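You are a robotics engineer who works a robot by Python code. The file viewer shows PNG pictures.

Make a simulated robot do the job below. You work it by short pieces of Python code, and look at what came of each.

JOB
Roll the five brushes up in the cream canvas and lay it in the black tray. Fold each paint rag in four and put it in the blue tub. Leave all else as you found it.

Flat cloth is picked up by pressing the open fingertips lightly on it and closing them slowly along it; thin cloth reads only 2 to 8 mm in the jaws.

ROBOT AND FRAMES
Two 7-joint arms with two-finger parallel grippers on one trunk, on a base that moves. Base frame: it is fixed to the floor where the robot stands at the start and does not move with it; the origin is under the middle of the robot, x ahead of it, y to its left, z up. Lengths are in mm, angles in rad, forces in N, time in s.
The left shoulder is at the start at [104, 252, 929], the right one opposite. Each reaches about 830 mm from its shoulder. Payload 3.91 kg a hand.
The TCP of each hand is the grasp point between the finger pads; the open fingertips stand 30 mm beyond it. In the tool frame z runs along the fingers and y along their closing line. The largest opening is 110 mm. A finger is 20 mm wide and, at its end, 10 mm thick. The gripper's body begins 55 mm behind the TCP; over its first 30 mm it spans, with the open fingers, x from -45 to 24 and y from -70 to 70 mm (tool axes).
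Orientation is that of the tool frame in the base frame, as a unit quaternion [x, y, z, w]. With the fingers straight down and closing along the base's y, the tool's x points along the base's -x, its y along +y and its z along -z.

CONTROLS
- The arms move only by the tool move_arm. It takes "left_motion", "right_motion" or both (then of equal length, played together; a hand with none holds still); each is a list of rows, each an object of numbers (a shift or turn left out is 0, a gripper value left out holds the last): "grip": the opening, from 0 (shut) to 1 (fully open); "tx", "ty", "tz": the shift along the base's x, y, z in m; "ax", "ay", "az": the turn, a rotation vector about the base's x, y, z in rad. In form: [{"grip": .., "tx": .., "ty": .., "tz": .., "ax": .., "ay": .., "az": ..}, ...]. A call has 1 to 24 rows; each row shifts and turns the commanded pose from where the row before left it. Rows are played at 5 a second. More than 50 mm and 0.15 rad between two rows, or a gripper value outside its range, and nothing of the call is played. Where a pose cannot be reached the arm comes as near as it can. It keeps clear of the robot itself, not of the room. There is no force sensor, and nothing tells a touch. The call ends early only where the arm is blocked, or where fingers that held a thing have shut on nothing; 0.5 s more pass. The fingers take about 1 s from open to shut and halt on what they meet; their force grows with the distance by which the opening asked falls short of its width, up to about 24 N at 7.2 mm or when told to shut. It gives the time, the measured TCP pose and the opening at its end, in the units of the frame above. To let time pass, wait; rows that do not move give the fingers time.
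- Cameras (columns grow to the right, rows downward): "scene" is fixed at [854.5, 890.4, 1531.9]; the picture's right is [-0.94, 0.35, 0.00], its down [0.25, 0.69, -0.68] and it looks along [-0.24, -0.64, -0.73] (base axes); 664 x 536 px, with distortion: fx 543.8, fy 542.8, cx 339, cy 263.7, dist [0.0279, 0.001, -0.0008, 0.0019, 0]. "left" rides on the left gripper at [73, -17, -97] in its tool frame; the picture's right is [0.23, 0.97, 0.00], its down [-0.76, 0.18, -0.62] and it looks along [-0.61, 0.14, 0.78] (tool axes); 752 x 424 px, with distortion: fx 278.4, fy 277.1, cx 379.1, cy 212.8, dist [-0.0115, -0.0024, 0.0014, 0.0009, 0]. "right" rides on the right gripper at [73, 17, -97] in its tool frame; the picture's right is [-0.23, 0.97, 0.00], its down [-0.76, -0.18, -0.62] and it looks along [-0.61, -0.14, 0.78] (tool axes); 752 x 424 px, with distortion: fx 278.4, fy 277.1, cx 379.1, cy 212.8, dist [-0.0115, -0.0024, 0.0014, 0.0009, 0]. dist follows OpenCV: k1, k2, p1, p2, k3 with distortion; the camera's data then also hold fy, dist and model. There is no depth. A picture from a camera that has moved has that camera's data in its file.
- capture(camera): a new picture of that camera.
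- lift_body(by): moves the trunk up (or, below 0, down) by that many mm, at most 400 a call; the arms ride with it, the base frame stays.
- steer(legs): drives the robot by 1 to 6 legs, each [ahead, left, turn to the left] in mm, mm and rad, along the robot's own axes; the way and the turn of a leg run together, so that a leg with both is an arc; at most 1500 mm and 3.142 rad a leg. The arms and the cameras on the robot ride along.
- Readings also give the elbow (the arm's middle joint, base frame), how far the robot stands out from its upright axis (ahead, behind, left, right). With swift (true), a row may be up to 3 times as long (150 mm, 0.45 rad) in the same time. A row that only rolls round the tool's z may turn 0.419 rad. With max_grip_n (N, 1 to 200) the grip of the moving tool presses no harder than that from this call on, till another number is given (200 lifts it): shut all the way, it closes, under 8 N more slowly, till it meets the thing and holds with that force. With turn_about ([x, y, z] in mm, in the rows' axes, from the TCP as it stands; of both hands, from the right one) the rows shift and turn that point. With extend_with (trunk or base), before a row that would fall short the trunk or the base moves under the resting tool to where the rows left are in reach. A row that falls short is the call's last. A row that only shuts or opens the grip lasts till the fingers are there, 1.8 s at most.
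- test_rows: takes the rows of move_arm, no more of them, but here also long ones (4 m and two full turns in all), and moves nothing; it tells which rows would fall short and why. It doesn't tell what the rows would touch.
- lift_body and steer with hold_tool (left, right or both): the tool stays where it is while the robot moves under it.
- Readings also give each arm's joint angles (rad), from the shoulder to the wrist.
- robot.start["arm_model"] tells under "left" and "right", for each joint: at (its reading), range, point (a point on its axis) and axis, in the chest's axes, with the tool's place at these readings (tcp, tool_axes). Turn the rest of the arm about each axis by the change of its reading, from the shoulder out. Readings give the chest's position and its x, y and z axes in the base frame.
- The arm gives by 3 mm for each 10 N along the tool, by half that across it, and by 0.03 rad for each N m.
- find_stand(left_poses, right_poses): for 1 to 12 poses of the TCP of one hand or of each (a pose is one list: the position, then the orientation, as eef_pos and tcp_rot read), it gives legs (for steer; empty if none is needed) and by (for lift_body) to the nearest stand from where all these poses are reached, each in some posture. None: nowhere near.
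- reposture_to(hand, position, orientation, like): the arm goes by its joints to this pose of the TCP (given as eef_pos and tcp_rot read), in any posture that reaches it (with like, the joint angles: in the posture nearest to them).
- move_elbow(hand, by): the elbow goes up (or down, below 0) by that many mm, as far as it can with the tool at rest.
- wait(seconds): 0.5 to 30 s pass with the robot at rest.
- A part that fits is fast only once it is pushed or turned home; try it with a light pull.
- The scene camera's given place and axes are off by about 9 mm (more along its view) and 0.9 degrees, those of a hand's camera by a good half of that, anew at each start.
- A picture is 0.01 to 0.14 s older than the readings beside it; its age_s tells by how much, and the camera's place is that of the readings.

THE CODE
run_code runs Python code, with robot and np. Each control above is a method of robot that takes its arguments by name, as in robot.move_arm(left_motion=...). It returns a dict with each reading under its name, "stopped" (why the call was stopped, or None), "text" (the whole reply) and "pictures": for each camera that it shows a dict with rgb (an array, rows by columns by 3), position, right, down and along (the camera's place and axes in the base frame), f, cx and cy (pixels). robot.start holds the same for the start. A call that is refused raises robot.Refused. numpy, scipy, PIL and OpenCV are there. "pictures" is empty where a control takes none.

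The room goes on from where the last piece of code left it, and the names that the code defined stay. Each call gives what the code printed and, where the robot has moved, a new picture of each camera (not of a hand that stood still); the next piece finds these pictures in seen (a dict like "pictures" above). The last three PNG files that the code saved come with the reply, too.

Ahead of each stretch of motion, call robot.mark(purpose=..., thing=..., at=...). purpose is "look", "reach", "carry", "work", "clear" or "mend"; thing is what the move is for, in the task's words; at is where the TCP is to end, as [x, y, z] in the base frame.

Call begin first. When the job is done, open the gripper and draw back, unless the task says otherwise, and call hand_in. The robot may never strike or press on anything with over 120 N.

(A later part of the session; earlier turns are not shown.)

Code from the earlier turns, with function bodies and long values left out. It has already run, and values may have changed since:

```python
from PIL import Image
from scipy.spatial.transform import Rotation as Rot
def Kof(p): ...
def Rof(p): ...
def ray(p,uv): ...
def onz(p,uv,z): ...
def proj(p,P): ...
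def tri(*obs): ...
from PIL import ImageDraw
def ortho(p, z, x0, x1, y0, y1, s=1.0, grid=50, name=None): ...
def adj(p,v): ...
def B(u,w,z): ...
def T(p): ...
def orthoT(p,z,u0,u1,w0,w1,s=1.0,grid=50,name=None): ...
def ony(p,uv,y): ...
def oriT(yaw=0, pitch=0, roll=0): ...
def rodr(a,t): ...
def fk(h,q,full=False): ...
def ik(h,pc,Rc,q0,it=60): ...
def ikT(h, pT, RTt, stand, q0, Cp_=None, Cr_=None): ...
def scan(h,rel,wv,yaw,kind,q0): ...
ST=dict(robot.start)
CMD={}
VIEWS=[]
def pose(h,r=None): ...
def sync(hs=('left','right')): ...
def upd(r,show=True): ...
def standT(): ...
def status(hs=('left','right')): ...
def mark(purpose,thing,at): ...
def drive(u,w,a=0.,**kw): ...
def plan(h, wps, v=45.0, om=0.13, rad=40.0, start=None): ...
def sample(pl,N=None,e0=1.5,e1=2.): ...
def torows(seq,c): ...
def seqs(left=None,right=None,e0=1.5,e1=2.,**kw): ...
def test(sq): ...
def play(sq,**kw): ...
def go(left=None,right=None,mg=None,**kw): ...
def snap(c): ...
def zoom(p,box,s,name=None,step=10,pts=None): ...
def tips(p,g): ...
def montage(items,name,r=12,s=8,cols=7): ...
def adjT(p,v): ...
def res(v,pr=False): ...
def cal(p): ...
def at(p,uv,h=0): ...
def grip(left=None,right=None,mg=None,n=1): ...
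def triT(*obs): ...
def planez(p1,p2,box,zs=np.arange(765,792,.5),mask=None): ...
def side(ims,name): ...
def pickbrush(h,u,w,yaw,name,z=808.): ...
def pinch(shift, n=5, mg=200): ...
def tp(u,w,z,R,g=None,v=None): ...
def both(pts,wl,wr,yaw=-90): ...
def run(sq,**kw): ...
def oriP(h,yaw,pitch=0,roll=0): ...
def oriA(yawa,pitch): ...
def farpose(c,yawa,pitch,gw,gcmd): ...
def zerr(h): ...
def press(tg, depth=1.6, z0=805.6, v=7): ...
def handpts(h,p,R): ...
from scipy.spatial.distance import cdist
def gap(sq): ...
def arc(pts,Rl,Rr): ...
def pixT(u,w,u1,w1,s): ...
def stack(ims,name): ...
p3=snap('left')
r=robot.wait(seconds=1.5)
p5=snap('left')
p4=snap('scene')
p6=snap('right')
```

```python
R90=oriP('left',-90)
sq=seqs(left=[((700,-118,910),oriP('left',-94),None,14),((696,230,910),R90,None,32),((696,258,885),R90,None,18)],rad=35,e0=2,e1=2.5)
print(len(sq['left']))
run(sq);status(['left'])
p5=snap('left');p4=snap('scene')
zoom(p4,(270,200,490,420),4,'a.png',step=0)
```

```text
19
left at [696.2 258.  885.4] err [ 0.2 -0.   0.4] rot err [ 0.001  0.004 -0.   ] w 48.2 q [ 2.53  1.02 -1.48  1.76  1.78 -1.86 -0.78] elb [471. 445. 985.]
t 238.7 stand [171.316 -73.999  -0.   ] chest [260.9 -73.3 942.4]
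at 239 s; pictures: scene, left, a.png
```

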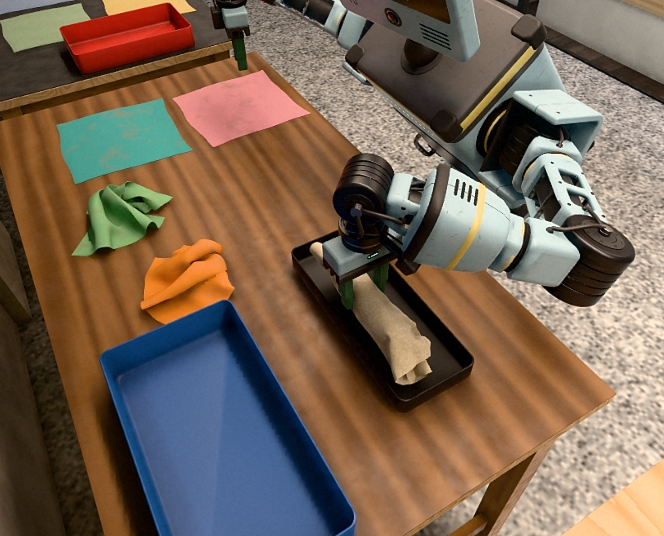

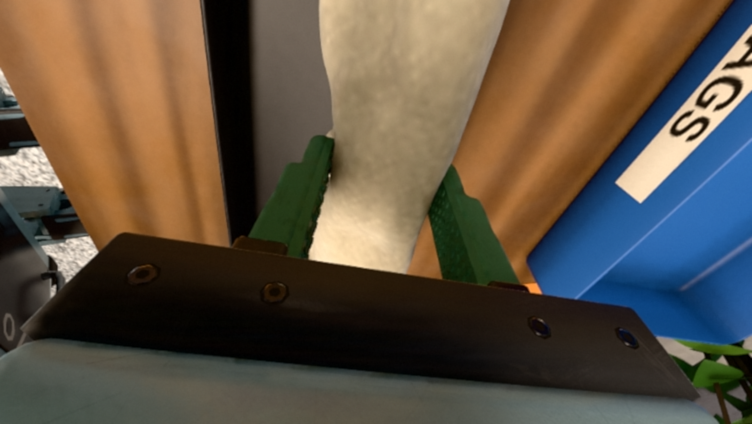

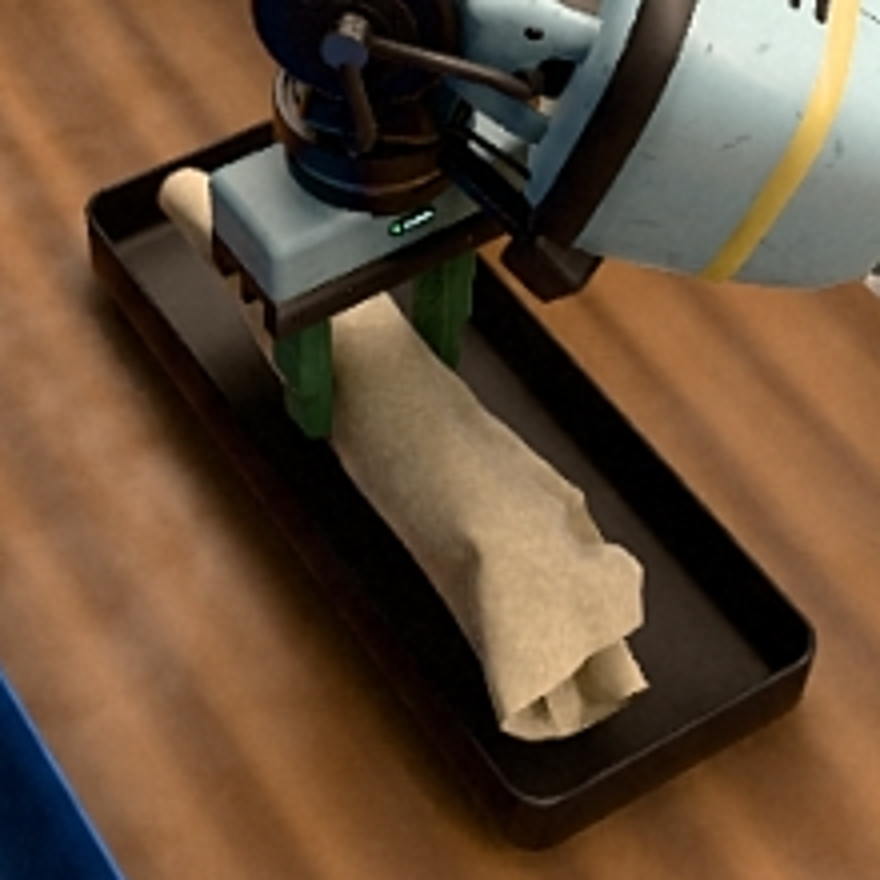

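```python
print(at(p4,(270+505/4,200+725/4),40),at(p4,(270+648/4,200+685/4),35),at(p4,(270+175/4,200+175/4),90))
sq=seqs(left=[((692,256,850),None,None,12),((676,247,830),None,None,8),((659,238,817),None,None,7),((657,237,812),None,None,4)],rad=10)
print(len(sq['left']))
run(sq);status(['left'])
p5=snap('left');p4=snap('scene')
zoom(p4,(270,200,490,420),4,'a.png',step=0)
```

```text
[721.8 395.4 817.4] [664.1 406.9 812.4] [708.6 126.  867.4]
13
left at [657.1 237.5 814.2] err [0.1 0.5 2.2] rot err [-0.005 -0.001  0.002] w 46.8 q [ 2.43  1.1  -1.54  2.01  1.73 -1.7  -0.65] elb [451. 462. 960.]
t 241.5 stand [171.335 -73.901  -0.   ] chest [260.7 -73.3 942.3]
at 242 s; pictures: scene, left, a.png
```

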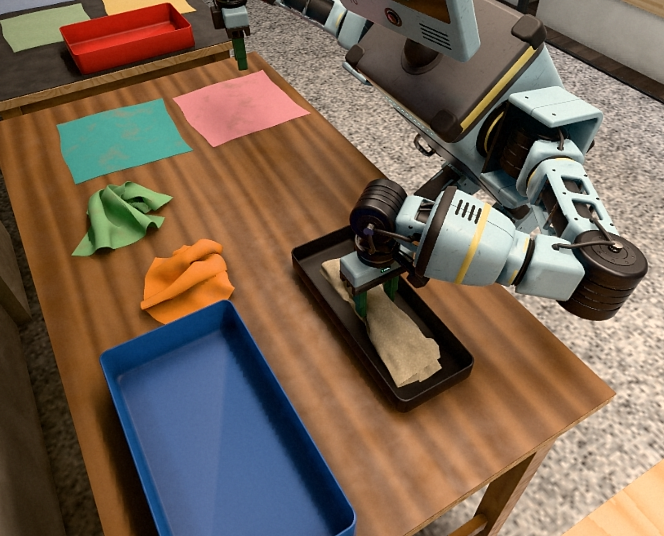

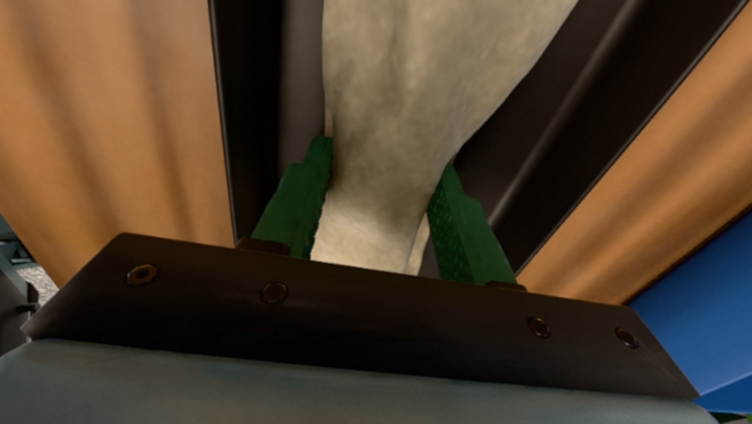

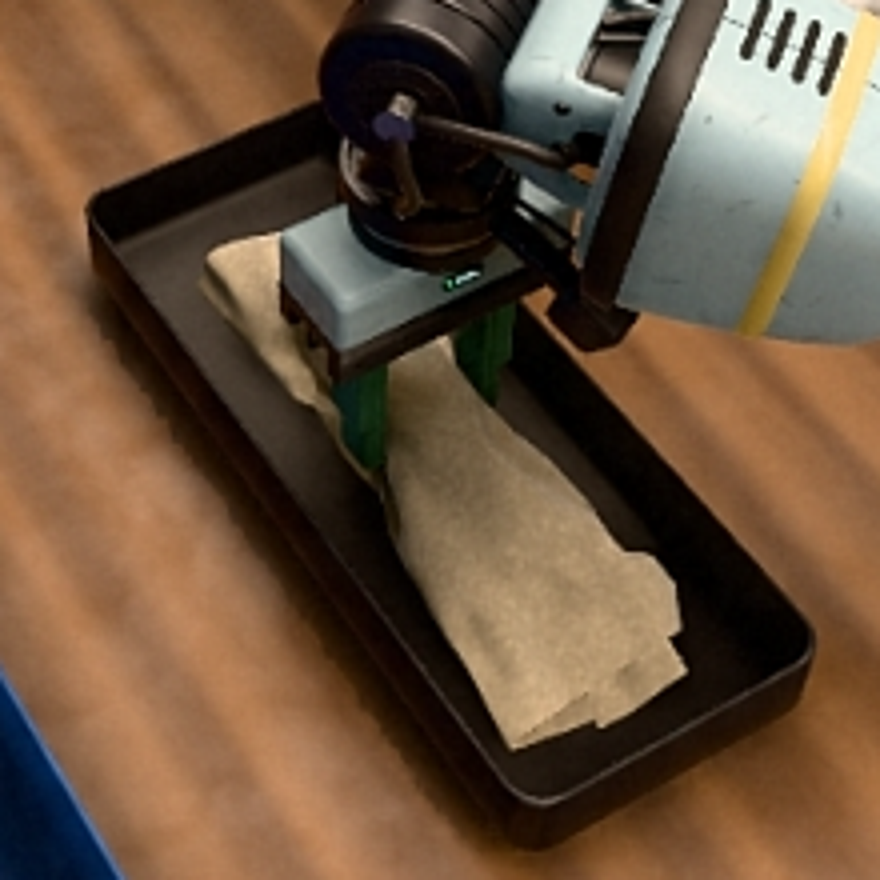

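```python
mark('clear','rolled canvas with brushes',(657,237,940))
CMD['left'][2]=46.
p=CMD['left'][0].copy()
play({'left':[[p+[0,0,3],R90,52],[p+[0,0,5],R90,58],[p+[0,0,6],R90,60]]},max_grip_n=200)
run(seqs(left=[(p+[0,0,50],None,62),(p+[0,-30,130],oriP('left',-75),62)],v=30,rad=20));status(['left'])
p5=snap('left');p4=snap('scene')
zoom(p4,(270,200,490,420),4,'a.png',step=0)
```

```text
left at [656.6 207.7 942.8] err [-0.4  0.7  0.8] rot err [-0.002 -0.002  0.   ] w 60.8 q [ 2.64  0.95 -1.43  1.85  1.94 -1.93 -0.31] elb [ 480.  430. 1015.]
t 244.6 stand [171.316 -73.999  -0.   ] chest [260.8 -73.4 942.9]
at 245 s; pictures: scene, left, a.png
```

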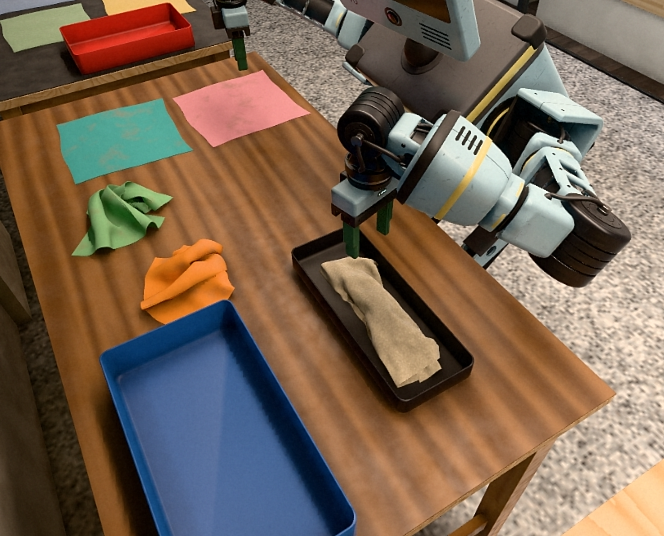

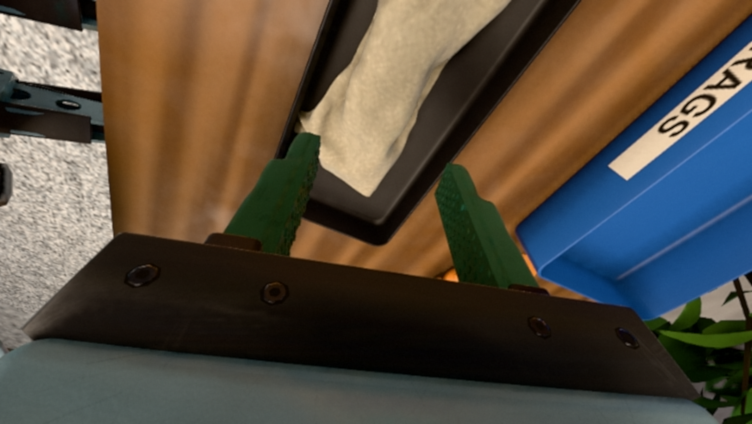

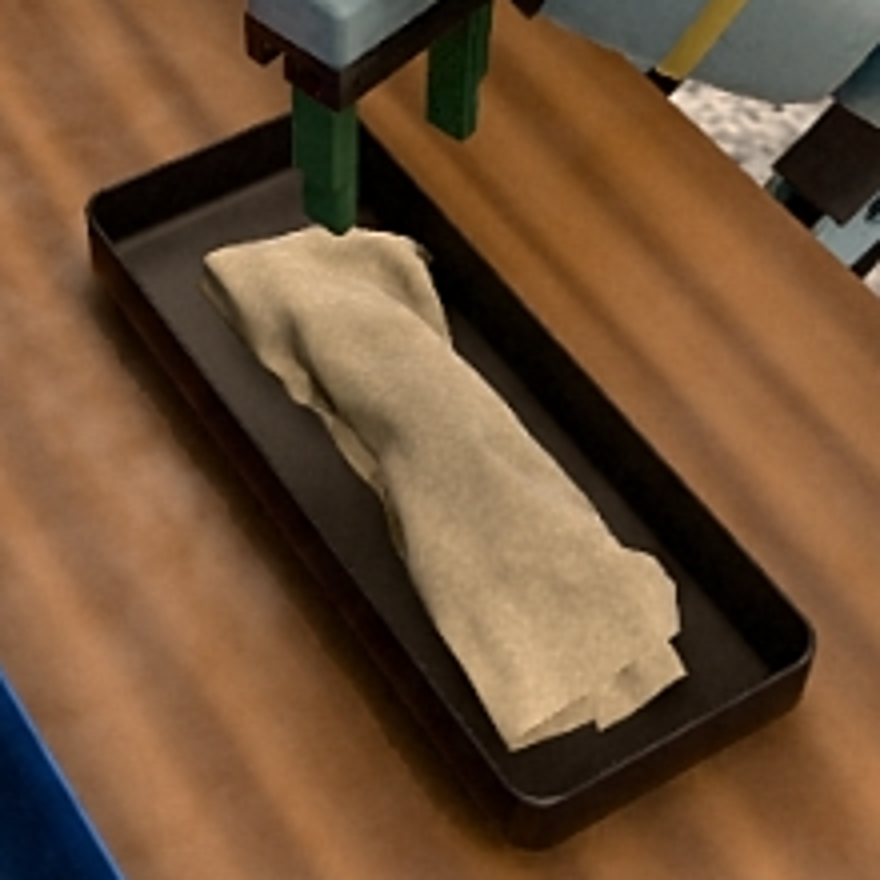

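```python
stack([orthoT(cal(p4),792,570,760,50,450,2.2,20),orthoT(cal(p5),792,570,760,50,450,2.2,20)],'a.png')
orthoT(cal(p4),779,420,1160,-760,180,1.3,50,'b.png')
orthoT(cal(p4),785,790,1120,-360,160,2.4,20,'c.png');
```

```text
at 245 s; pictures: a.png, b.png, c.png
```

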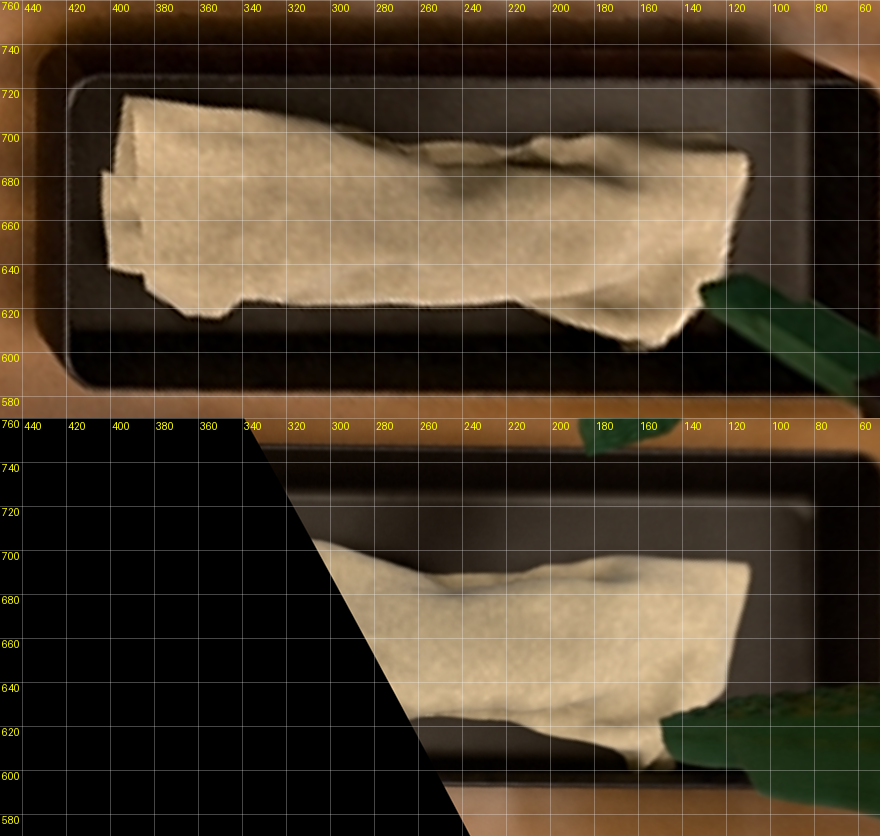

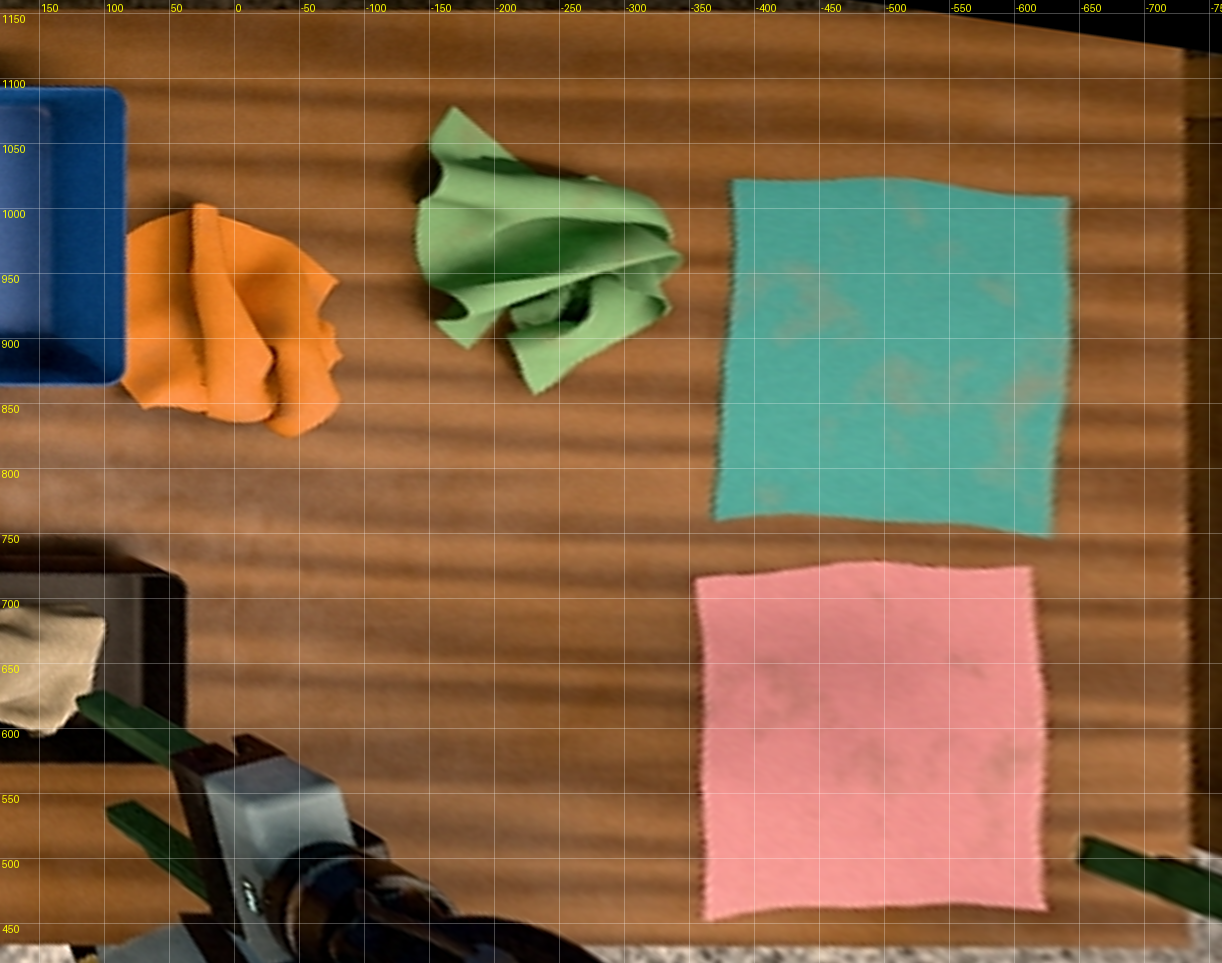

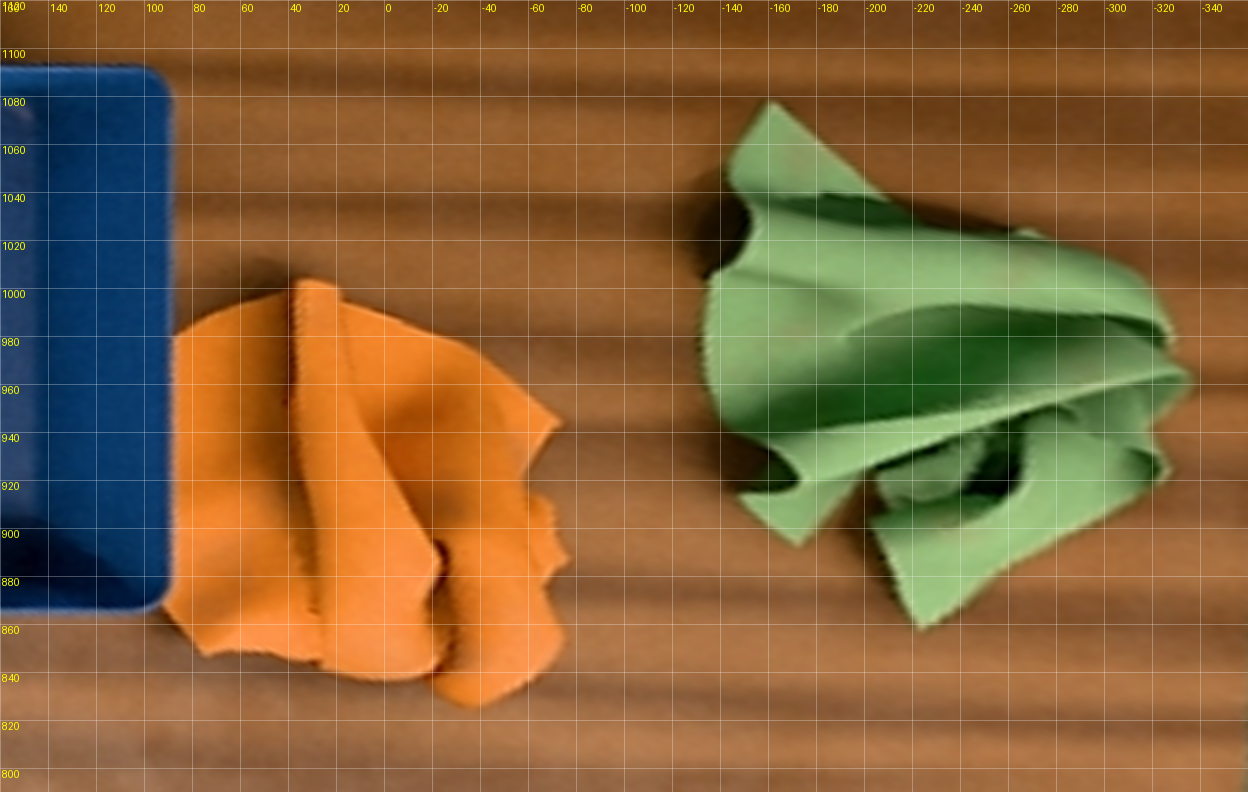

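```python
for h in ('left','right'): print(h,[np.round(j['range'],2).tolist() for j in robot.start['arm_model'][h]['joints']] if 'joints' in robot.start['arm_model'][h] else robot.start['arm_model'][h])
status()
```

```text
left {'at': [2.92587, 1.36223, -1.66103, 2.02458, 1.96838, -2.00556, 0.7463], 'range': [[-1.15192, 2.96706], [-0.40143, 2.56563], [-2.56563, 2.56563], [0.03491, 2.51327], [-2.86234, 2.86234], [-2.00713, 2.00713], [-3.00197, 3.00197]], 'point': [[20.0, 182.0, 0.0], [20.0, 252.0, 0.0], [24.4, 349.7, 20.2], [43.6, 571.4, 95.3], [73.0, 534.7, 186.7], [124.7, 406.4, 343.2], [159.5, 406.2, 300.7]], 'axis': [[0.0, -1.0, 0.0], [-0.9768, 0.0, 0.214], [-0.0443, -0.9783, -0.2023], [0.954, 0.0187, -0.2993], [-0.2471, 0.6143, -0.7494], [-0.526, -0.7346, -0.4287], [-0.634, 0.0027, 0.7733]], 'slides': [False, False, False, False, False, False, False], 'tcp': [245.1, 405.8, 196.3], 'tool_axes': [[-0.7733, -0.0005, -0.634], [0.0013, 1.0, -0.0024], [0.634, -0.0027, -0.7733]]}
right {'at': [2.70648, 0.33824, -1.28142, 1.96681, -1.00025, 1.78634, -1.38509], 'range': [[-1.15192, 2.96706], [-0.40143, 2.56563], [-2.56563, 2.56563], [0.03491, 2.51327], [-2.86234, 2.86234], [-2.00713, 2.00713], [-3.00197, 3.00197]], 'point': [[20.0, -182.0, 0.0], [20.0, -252.0, 0.0], [59.7, -285.1, 85.4], [148.6, -335.3, 297.0], [131.7, -239.4, 330.0], [75.6, -38.5, 339.8], [110.7, -38.8, 297.4]], 'axis': [[0.0, -1.0, 0.0], [0.9069, 0.0, -0.4214], [0.3976, -0.3318, 0.8555], [-0.909, -0.2693, 0.318], [-0.2685, 0.9621, 0.0471], [-0.7591, -0.1813, -0.6252], [0.6367, -0.0069, -0.7711]], 'slides': [False, False, False, False, False, False, False], 'tcp': [196.6, -39.8, 193.3], 'tool_axes': [[-0.7711, 0.0034, -0.6367], [0.007, 1.0, -0.0031], [0.6367, -0.0069, -0.7711]]}
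left at [656.6 207.7 942.8] err [-0.4  0.7  0.8] rot err [-0.002 -0.002  0.   ] w 60.8 q [ 2.64  0.95 -1.43  1.85  1.94 -1.93 -0.31] elb [ 480.  430. 1015.]
right at [ 599.2 -400.   959.5] err [-0.8  0.  -0.5] rot err [0.001 0.004 0.   ] w 38.5 q [ 2.71  1.12 -1.4   1.99 -1.12  2.   -1.89] elb [ 426. -613. 1009.]
t 244.6 stand [171.316 -73.999  -0.   ] chest [260.8 -73.4 942.9]
at 245 s; pictures: none, as the robot has not moved
```

```python
def vtest(stand,left=None,right=None,show=True):
    u0,w0,a0=standT();sh=np.array([u0-stand[0],w0-stand[1],0.])
    sq={h:[[np.array(w[0])+sh,w[1],30.] for w in wp] for h,wp in (('left',left),('right',right)) if wp}
    t=test(sq)
    g=[round(cdist(handpts('left',*a[:2]),handpts('right',*b[:2])).min()) for a,b in zip(sq['left'],sq['right'])] if left and right else None
    print(stand,'gaps',g,'->',t[:600])
def pair(c,z,ang,half,yaw0=-90,lean=0,pit=0,g=None,v=None):
    # two hands on a line through c; ang: turn of the pair about z (0: side by side); lean: outward about the closing axis; pit: about the line
    Rz=Rot.from_rotvec([0,0,np.radians(ang)]).as_matrix();o={}
    ll=lean if np.ndim(lean) else (lean,lean)
    for h,s,l in (('left',1,ll[0]),('right',-1,ll[1])):
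        R=Rz@Rot.from_rotvec([0,np.radians(pit),0]).as_matrix()@oriP(h,yaw0,0,-s*l)
        p=np.r_[c,0]+Rz@np.array([0,s*half,0])
        o[h]=tp(p[0],p[1],z,R,g,v)
    return o
def lr(*ps): return dict(left=[p['left'] for p in ps],right=[p['right'] for p in ps])
for ub in (230,260):
  for wb in (300,220):
    vtest((ub,wb),**lr(pair((ub+550,wb),960,0,120),pair((ub+550,300),960,0,56,lean=(18,26)),pair((1060,300),960,0,56,lean=(18,26),pit=-25),pair((1055,300),890,0,56,lean=(18,26),pit=-25),pair((990,300),835,0,56,lean=(18,26),pit=-22),pair((937,300),786,0,56,lean=(18,26),pit=-18)))
```

```text
(230, 300) gaps [102, 83, 83, 83, 83, 83] -> left hand would fall short: row 3, 4 (row 3: the arm is stretched; short by 71.0 mm and 0.105 rad; another posture of the arm reaches the last pose; with extend_with the robot looks for a place from which the rows are in reach)
right hand would fall short: row 3, 4 (row 3: the arm is stretched; short by 60.0 mm and 0.087 rad; another posture of the arm reaches the last pose; with extend_with the robot looks for a place from which the rows are in reach)
(230, 220) gaps [102, 83, 83, 83, 83, 83] -> left hand would fall short: row 3, 4 (row 3: the arm is stretched; short by 53.0 mm and 0.087 rad; another posture of the arm reaches the last pose; with extend_with the robot looks for a place from which the rows are in reach)
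right hand would fall short: row 3, 4, 5 (row 3: the arm is stretched; short by 88.0 mm and 0.14 rad; another posture of the arm reaches the last pose; with extend_with the robot looks for a place from which the rows are in reach)
(260, 300) gaps [102, 83, 83, 83, 83, 83] -> left hand would fall short: row 3, 4 (row 3: the arm is stretched; short by 29.0 mm and 0.052 rad; another posture of the arm reaches the last pose; with extend_with the robot looks for a place from which the rows are in reach)
right hand would fall short: row 3 (row 3: the arm is stretched; short by 18.0 mm and 0.035 rad; another posture of the arm reaches the last pose; with extend_with the robot looks for a place from which the rows are in reach)
(260, 220) gaps [102, 83, 83, 83, 83, 83] -> left hand would fall short: row 3 (row 3: the arm is stretched; short by 10.0 mm and 0.017 rad; another posture of the arm reaches the last pose; with extend_with the robot looks for a place from which the rows are in reach)
right hand would fall short: row 3, 4 (row 3: the arm is stretched; short by 48.0 mm and 0.087 rad; another posture of the arm reaches the last pose; with extend_with the robot looks for a place from which the rows are in reach)
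at 245 s; pictures: scene
```

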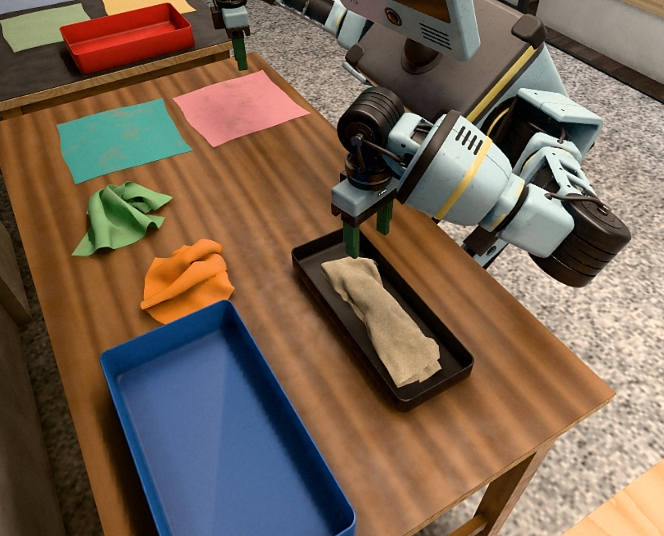

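```python
print({k:v for k,v in ST.items() if 'stand' in k.lower() or 'out' in k.lower() or 'axis' in k.lower()})
print([k for k in ST])
c=np.array([588,-490.])
for ub in (171,120):
  for ang in (45,60):
    d=np.array([np.cos(np.radians(ang)),np.sin(np.radians(ang))]);c2=np.array([640,-400.]);st=(ub,-430)
    vtest(st,**lr(pair((ub+480,st[1]),900,0,122),pair(c,830,0,122),pair(c,778,0,122),pair(c,915,0,122),pair(c2-65*d,900,ang,122),pair(c2+55*d,790,ang,122,pit=33),pair(c2+90*d,790,ang,122,pit=33),pair(c2+60*d,880,ang/2,122,pit=10),pair(c2,860,ang-90,70,lean=(10,18)),pair(c2,778,ang-90,55,lean=(10,18)),pair(c2,930,ang-90,55,lean=(10,18)),pair((ub+600,st[1]),960,0,55,lean=(10,18),pit=-10)))
for wb in (300,):
    L=(10,18)
    vtest((255,wb),**lr(pair((800,wb),960,0,120),pair((800,300),960,0,56,lean=L),pair((1050,300),960,0,56,lean=L,pit=-42),pair((1055,300),890,0,56,lean=L,pit=-42),pair((990,300),835,0,56,lean=L,pit=-30),pair((937,300),786,0,56,lean=L,pit=-18)))
```

```text
{'stands out': [540.0, 320.0, 580.0, 610.0], "left joints allow a turn about the tool's z of": [2.618, -3.316], "right joints allow a turn about the tool's z of": [4.887, -1.047], 'left hand out of reach, approached as far as the arm can': "row 5 (row 5: the arm would meet the robot's body; short by 14.0 mm and 0.0 rad)"}
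['stopped', 'text', 'time_s', 'left_eef_pos', 'left_tcp_rot', 'left_gripper_width', 'left_joint angles', 'left_elbow', 'right_eef_pos', 'right_tcp_rot', 'right_gripper_width', 'right_joint angles', 'right_elbow', 'trunk travel left (down, up)', 'robot x, y, heading', 'stands out', 'chest position', 'chest axes', 'pictures', 'arm_model', "left joints allow a turn about the tool's z of", "right joints allow a turn about the tool's z of", 'stopped in row 5 (left hand)', 'left hand out of reach, approached as far as the arm can']
(171, -430) gaps [106, 106, 106, 106, 106, 106, 106, 106, 73, 44, 44, 44] -> right hand would fall short: row 6, 7, 8 (row 6: the arm would meet the robot's body; short by 33.0 mm and 0.105 rad; another posture of the arm reaches the last pose; with extend_with the robot looks for a place from which the rows are in reach)
(171, -430) gaps [106, 106, 106, 106, 106, 106, 106, 106, 73, 44, 44, 44] -> right hand would fall short: row 6, 7, 8 (row 6: the arm would meet the robot's body; short by 56.0 mm and 0.175 rad; another posture of the arm reaches the last pose; with extend_with the robot looks for a place from which the rows are in reach)
(120, -430) gaps [106, 106, 106, 106, 106, 106, 106, 106, 73, 44, 44, 44] -> right hand would fall short: row 6, 7, 8 (row 6: the arm would meet the robot's body; short by 64.0 mm and 0.209 rad; another posture of the arm reaches the last pose; with extend_with the robot looks for a place from which the rows are in reach)
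(120, -430) gaps [106, 106, 106, 106, 106, 106, 106, 106, 73, 44, 44, 44] -> right hand would fall short: row 6, 7, 8 (row 6: the arm would meet the robot's body; short by 85.0 mm and 0.262 rad; another posture of the arm reaches the last pose; with extend_with the robot looks for a place from which the rows are in reach)
(255, 300) gaps [102, 46, 46, 46, 46, 46] -> every row is in reach
at 245 s; pictures: scene
```

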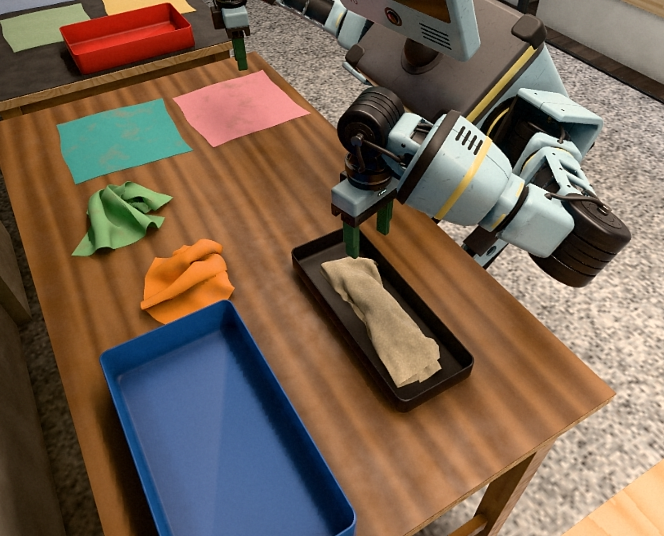

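```python
print(robot.start['stands out'],ST['trunk travel left (down, up)'])
sc=[v for v in VIEWS if v['cam']=='scene'];print(len(sc),len(VIEWS))
p=cal(p4);im=Image.fromarray(p4['rgb']).resize((1328,1072),Image.BICUBIC);d=ImageDraw.Draw(im)
u0,w0,_=standT()
def line3(P,col):
    uv=proj(p,np.array([B(*x) for x in P]))*2+.5;d.line([tuple(x) for x in uv],fill=col,width=1)
for z,col in ((0,(255,0,0)),(250,(0,255,0))):
    line3([(u0+a,w0+b,z) for a,b in ((320,320),(320,-320),(-320,-320),(-320,320),(320,320))],col)
line3([(433,564,777),(433,564,0)],(255,255,0));line3([(483,514,777),(483,514,0)],(0,255,255))
im.save('a.png')
s0=dict(robot.start['pictures']['scene']);Image.fromarray(s0['rgb']).resize((1328,1072),Image.BICUBIC).save('b.png')
side([Image.fromarray(robot.start['pictures'][c]['rgb']) for c in ('left','right')],'c.png')
```

```text
[460.0, 320.0, 640.0, 400.0] [-189.0, 325.0]
53 158
at 245 s; pictures: a.png, b.png, c.png
```

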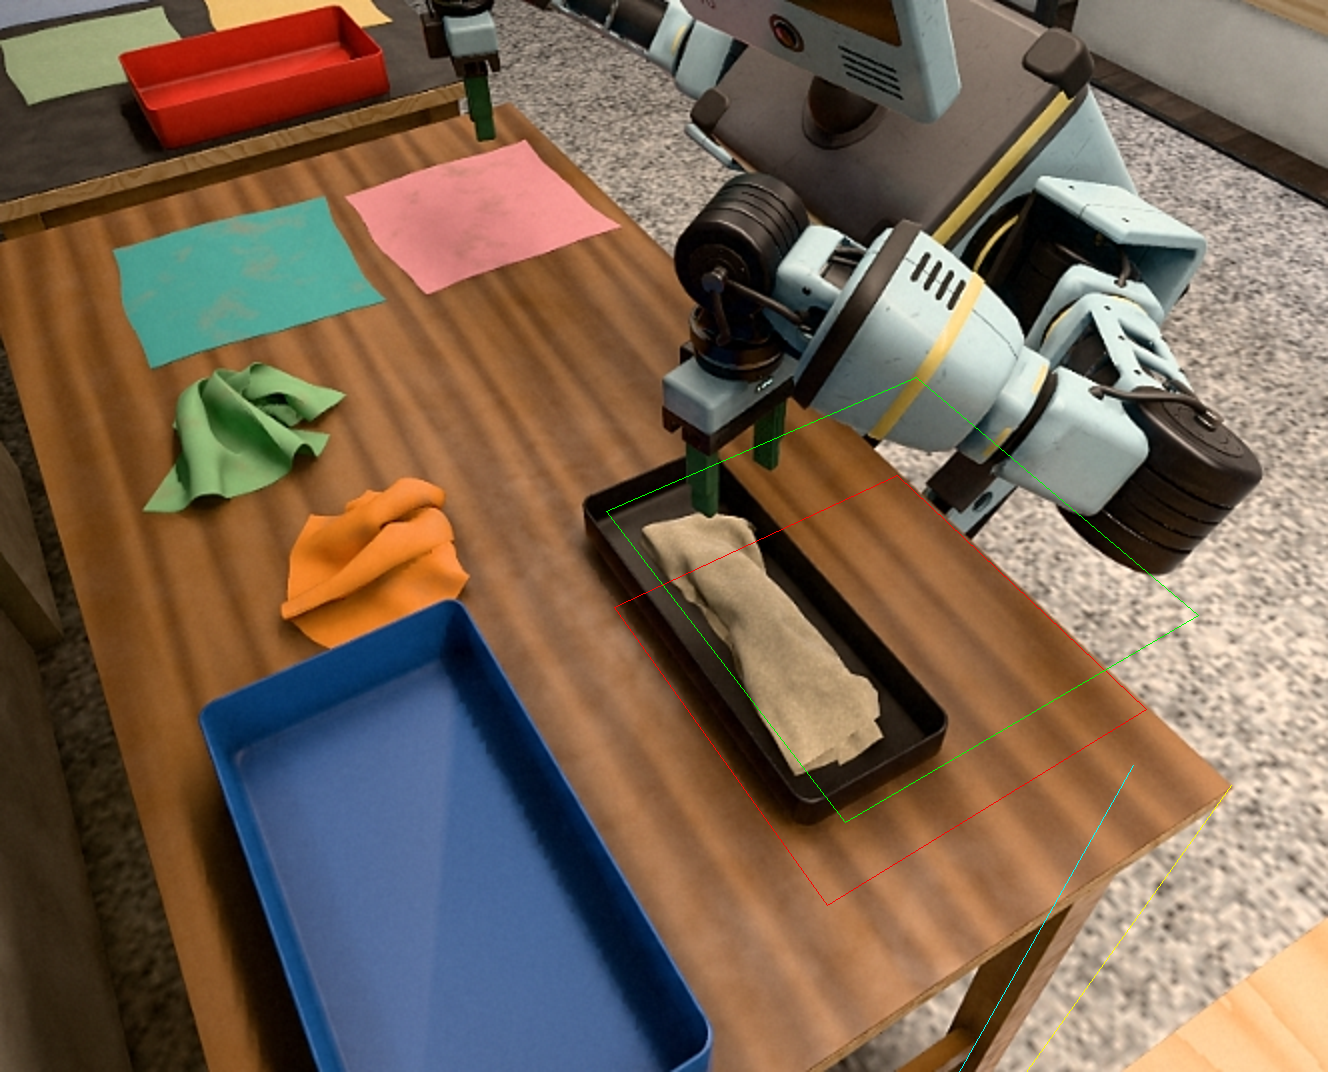

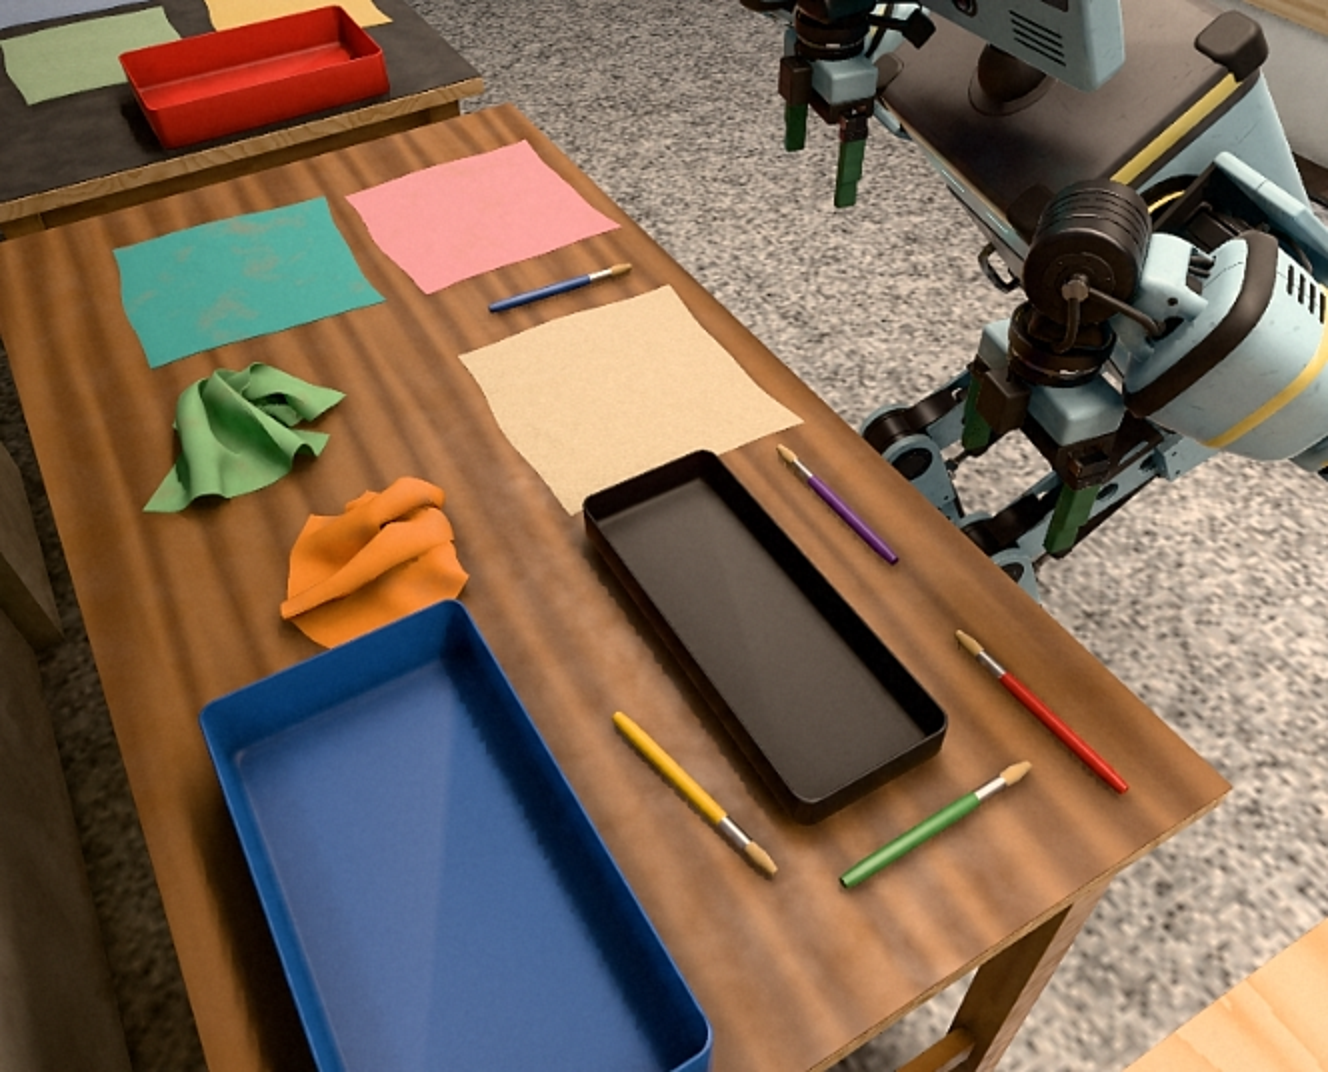

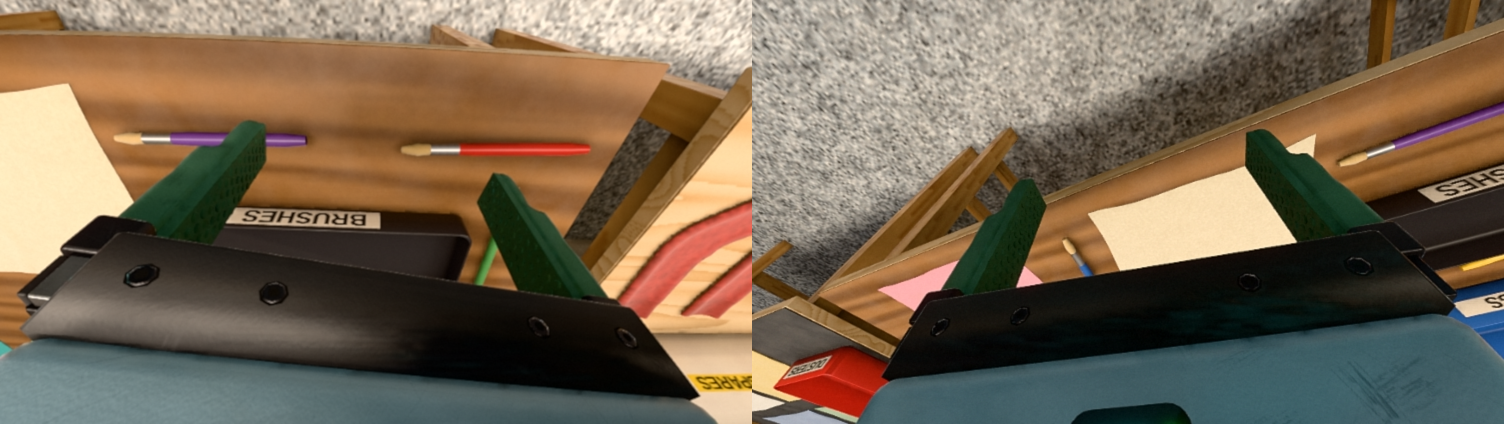

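```python
S={c:dict(robot.start['pictures'][c]) for c in ('left','right','scene')}
print('right leg foot',T(onz(S['right'],(258,130),0)).round(),T(onz(S['right'],(266,137),0)).round(),'other table foot',T(onz(S['right'],(220,150),0)).round())
print('left leg foot',T(onz(S['left'],(433,28),0)).round(),T(onz(S['left'],(433,42),0)).round(),'3rd table foot',T(onz(S['left'],(497,30),0)).round())
S['scene']['cam']='scene'
for z in (300,350,400,450,500): print(z,'knees (base frame)',onz(cal(S['scene']),(447,222),z).round(),onz(cal(S['scene']),(503,283),z).round())
print('3rd table corner',T(onz(S['left'],(750,70),777)).round(),T(onz(S['left'],(592,285),777)).round())
# views that look back at the robot
cand=[v for v in VIEWS if v['cam']!='scene']
sc_=[]
for i,v in enumerate(cand):
    o=T(v['position']);sc_.append((o[0],i))
sc_.sort();ims=[Image.fromarray(cand[i]['rgb']) for _,i in sc_[:6]]
a=Image.new('RGB',(752*2,424*3))
for k,i in enumerate(ims): a.paste(i,(752*(k%2),424*(k//2)))
a.save('a.png')
```

```text
right leg foot [ 473. -697.    0.] [ 510. -686.    0.] other table foot [ 477. -900.    0.]
left leg foot [468. 489.   0.] [505. 495.   0.] 3rd table foot [464. 689.   0.]
300 knees (base frame) [  79. -226.  300.] [ 50.  67. 300.]
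350 knees (base frame) [ 111. -181.  350.] [ 83. 100. 350.]
400 knees (base frame) [ 142. -136.  400.] [115. 134. 400.]
450 knees (base frame) [174. -90. 450.] [148. 167. 450.]
500 knees (base frame) [205. -45. 500.] [180. 200. 500.]
3rd table corner [428. 638. 777.] [722. 650. 777.]
at 245 s; pictures: a.png
```

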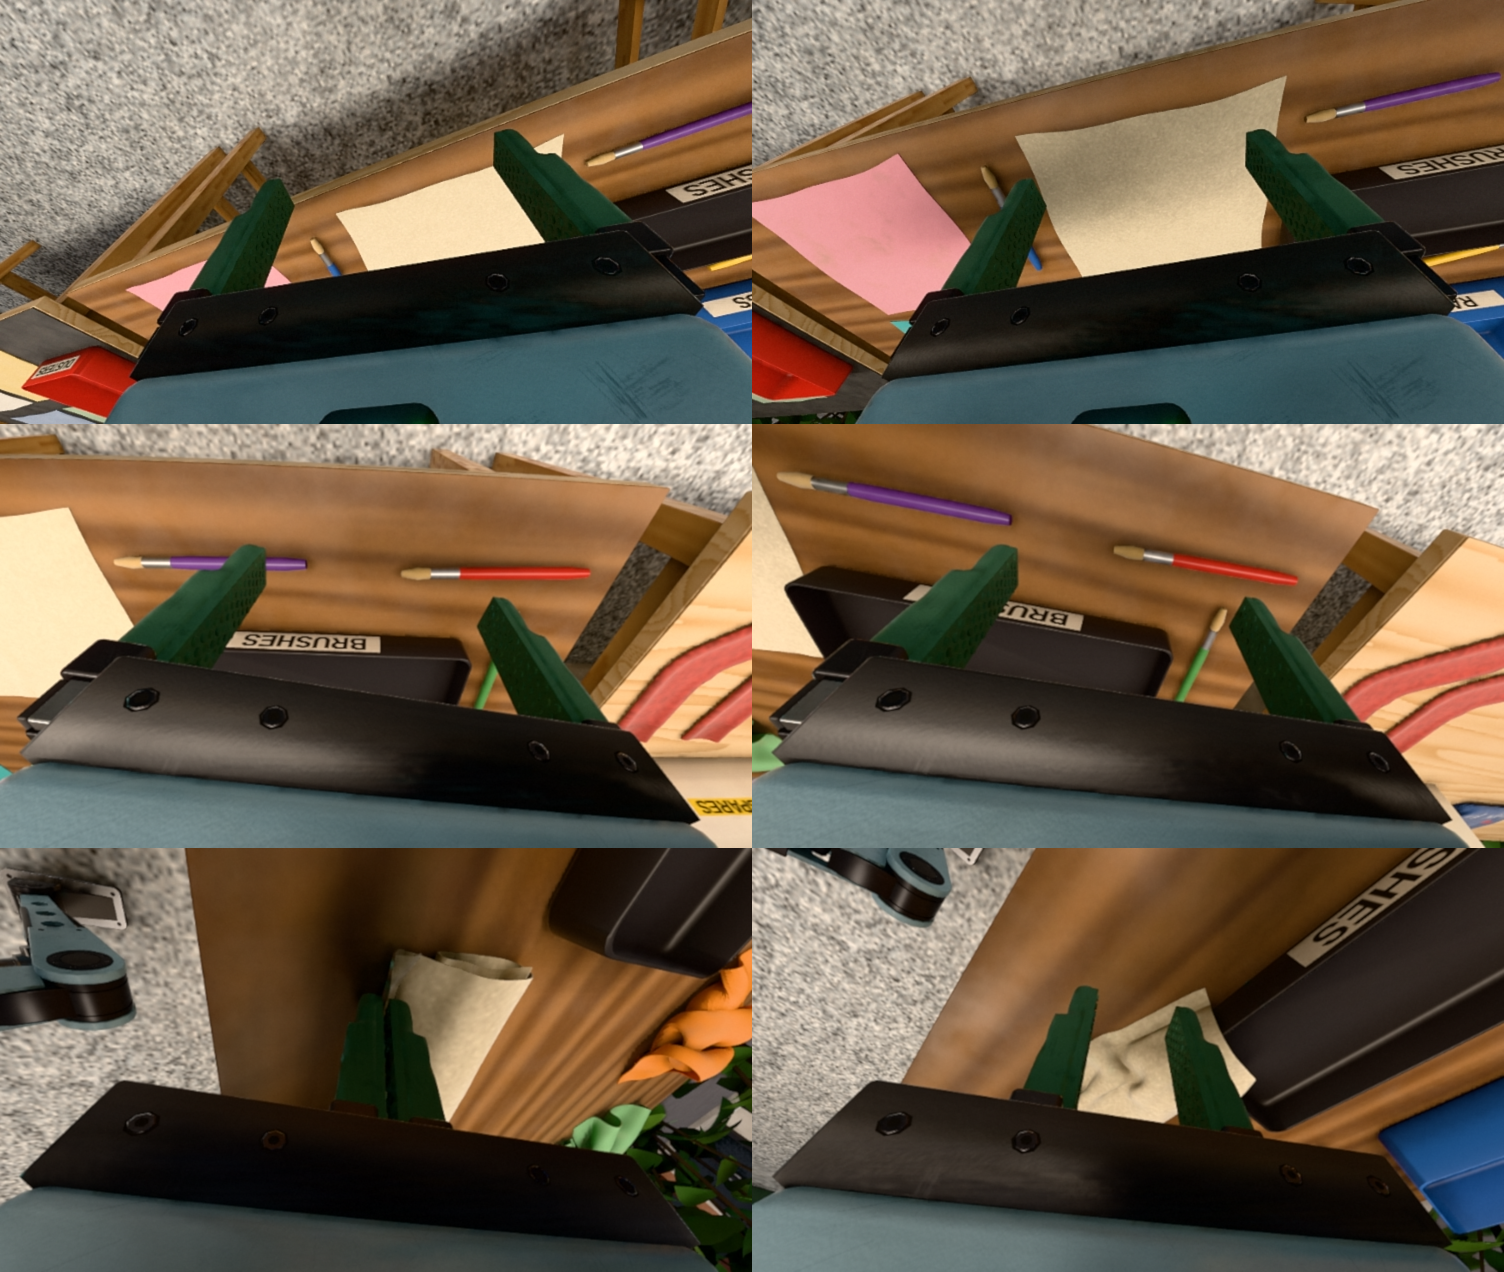

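```python
c=np.array([588,-490.]);L=(10,18)
def dirv(a): return np.array([np.cos(np.radians(a)),np.sin(np.radians(a))])
for st,ang,c2,sg in (((171,-420),45,(625,-480),1),((171,-420),30,(620,-480),1),((171,-420),45,(630,-420),-1),((171,-450),0,(600,-450),1),((171,-400),45,(625,-480),1)):
    d=sg*dirv(ang);c2=np.array(c2,float);print(ang,c2,sg)
    vtest(st,**lr(pair((st[0]+480,st[1]),900,0,122),pair(c,830,0,122),pair(c,778,0,122),pair(c,915,0,122),pair(c2-65*d,900,ang,122),pair(c2+55*d,790,ang,122,pit=33*sg),pair(c2+90*d,790,ang,122,pit=33*sg),pair(c2+60*d,880,ang/2,122,pit=10*sg),pair(c2,860,ang-90,70,lean=L),pair(c2,778,ang-90,55,lean=L),pair(c2,930,ang-90,55,lean=L),pair((st[0]+600,st[1]),960,0,55,lean=L,pit=-10)))
```

```text
45 [ 625. -480.] 1
(171, -420) gaps [106, 106, 106, 106, 106, 106, 106, 106, 73, 44, 44, 44] -> right hand would fall short: row 7 (row 7: the arm would meet the robot's body; short by 10.0 mm and 0.0 rad; another posture of the arm reaches the last pose; with extend_with the robot looks for a place from which the rows are in reach)
30 [ 620. -480.] 1
(171, -420) gaps [106, 106, 106, 106, 106, 106, 106, 106, 73, 44, 44, 44] -> right hand would fall short: row 11 (row 11: the arm would meet the robot's body; short by 14.0 mm and 0.0 rad; another posture of the arm reaches the last pose; with extend_with the robot looks for a place from which the rows are in reach)
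45 [ 630. -420.] -1
(171, -420) gaps [106, 106, 106, 106, 106, 106, 106, 106, 73, 44, 44, 44] -> left hand would fall short: row 6, 7, 8 (row 6: the arm would meet the robot's body; short by 85.0 mm and 0.262 rad; another posture of the arm reaches the last pose; with extend_with the robot looks for a place from which the rows are in reach)
0 [ 600. -450.] 1
(171, -450) gaps [106, 106, 106, 106, 106, 106, 106, 106, 73, 44, 44, 44] -> right hand would fall short: row 11, 12 (row 11: the arm would meet the robot's body; short by 45.0 mm and 0.0 rad; another posture of the arm reaches the last pose; with extend_with the robot looks for a place from which the rows are in reach)
45 [ 625. -480.] 1
(171, -400) gaps [106, 106, 106, 106, 106, 106, 106, 106, 73, 44, 44, 44] -> every row is in reach
at 245 s; pictures: scene
```

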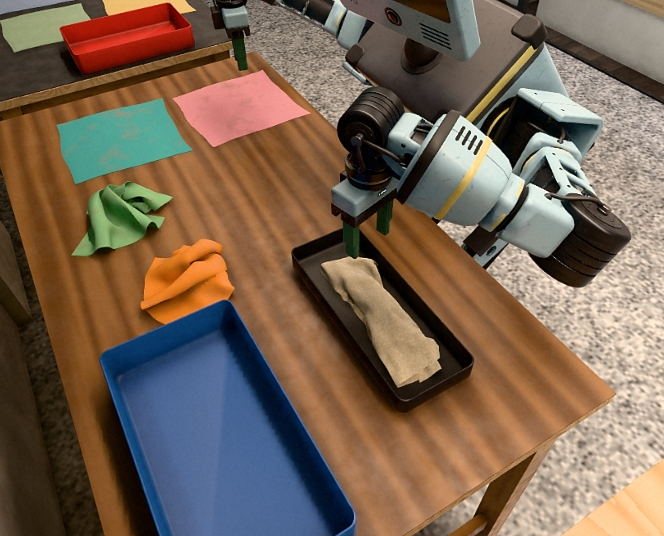

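```python
for st,c,ang,c2,sg in (((171,-420),(588,-490),-45,(640,-335),1),((171,-400),(588,-490),-45,(640,-315),1),((171,-380),(588,-490),-45,(660,-290),1),((255,-400),(885,-502),-45,(700,-315),1)):
    d=sg*dirv(ang);c2=np.array(c2,float);c=np.array(c,float);print(ang,c2,sg)
    vtest(st,**lr(pair((st[0]+480,st[1]),900,0,122),pair(c,830,0,122),pair(c,778,0,122),pair(c,915,0,122),pair(c2-65*d,900,ang,122),pair(c2+55*d,790,ang,122,pit=33*sg),pair(c2+90*d,790,ang,122,pit=33*sg),pair(c2+60*d,880,ang/2,122,pit=10*sg),pair(c2,860,ang+90,70,lean=L),pair(c2,778,ang+90,55,lean=L),pair(c2,930,ang+90,55,lean=L),pair((st[0]+600,st[1]),960,0,55,lean=L,pit=-10)))
```

```text
-45 [ 640. -335.] 1
(171, -420) gaps [106, 106, 106, 106, 106, 106, 106, 106, 73, 44, 44, 44] -> left hand would fall short: row 7 (row 7: joint 6 at its end (1 is at the shoulder); short by 12.0 mm and 0.0 rad; another posture of the arm reaches the last pose; with extend_with the robot looks for a place from which the rows are in reach)
-45 [ 640. -315.] 1
(171, -400) gaps [106, 106, 106, 106, 106, 106, 106, 106, 73, 44, 44, 44] -> left hand would fall short: row 7 (row 7: joint 6 at its end (1 is at the shoulder); short by 12.0 mm and 0.0 rad; another posture of the arm reaches the last pose; with extend_with the robot looks for a place from which the rows are in reach)
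-45 [ 660. -290.] 1
(171, -380) gaps [106, 106, 106, 106, 106, 106, 106, 106, 73, 44, 44, 44] -> left hand would fall short: row 7 (row 7: the arm would meet the robot's body; short by 28.0 mm and 0.0 rad; another posture of the arm reaches the last pose; with extend_with the robot looks for a place from which the rows are in reach)
-45 [ 700. -315.] 1
(255, -400) gaps [106, 106, 106, 106, 106, 106, 106, 106, 73, 44, 44, 44] -> every row is in reach
at 245 s; pictures: scene
```

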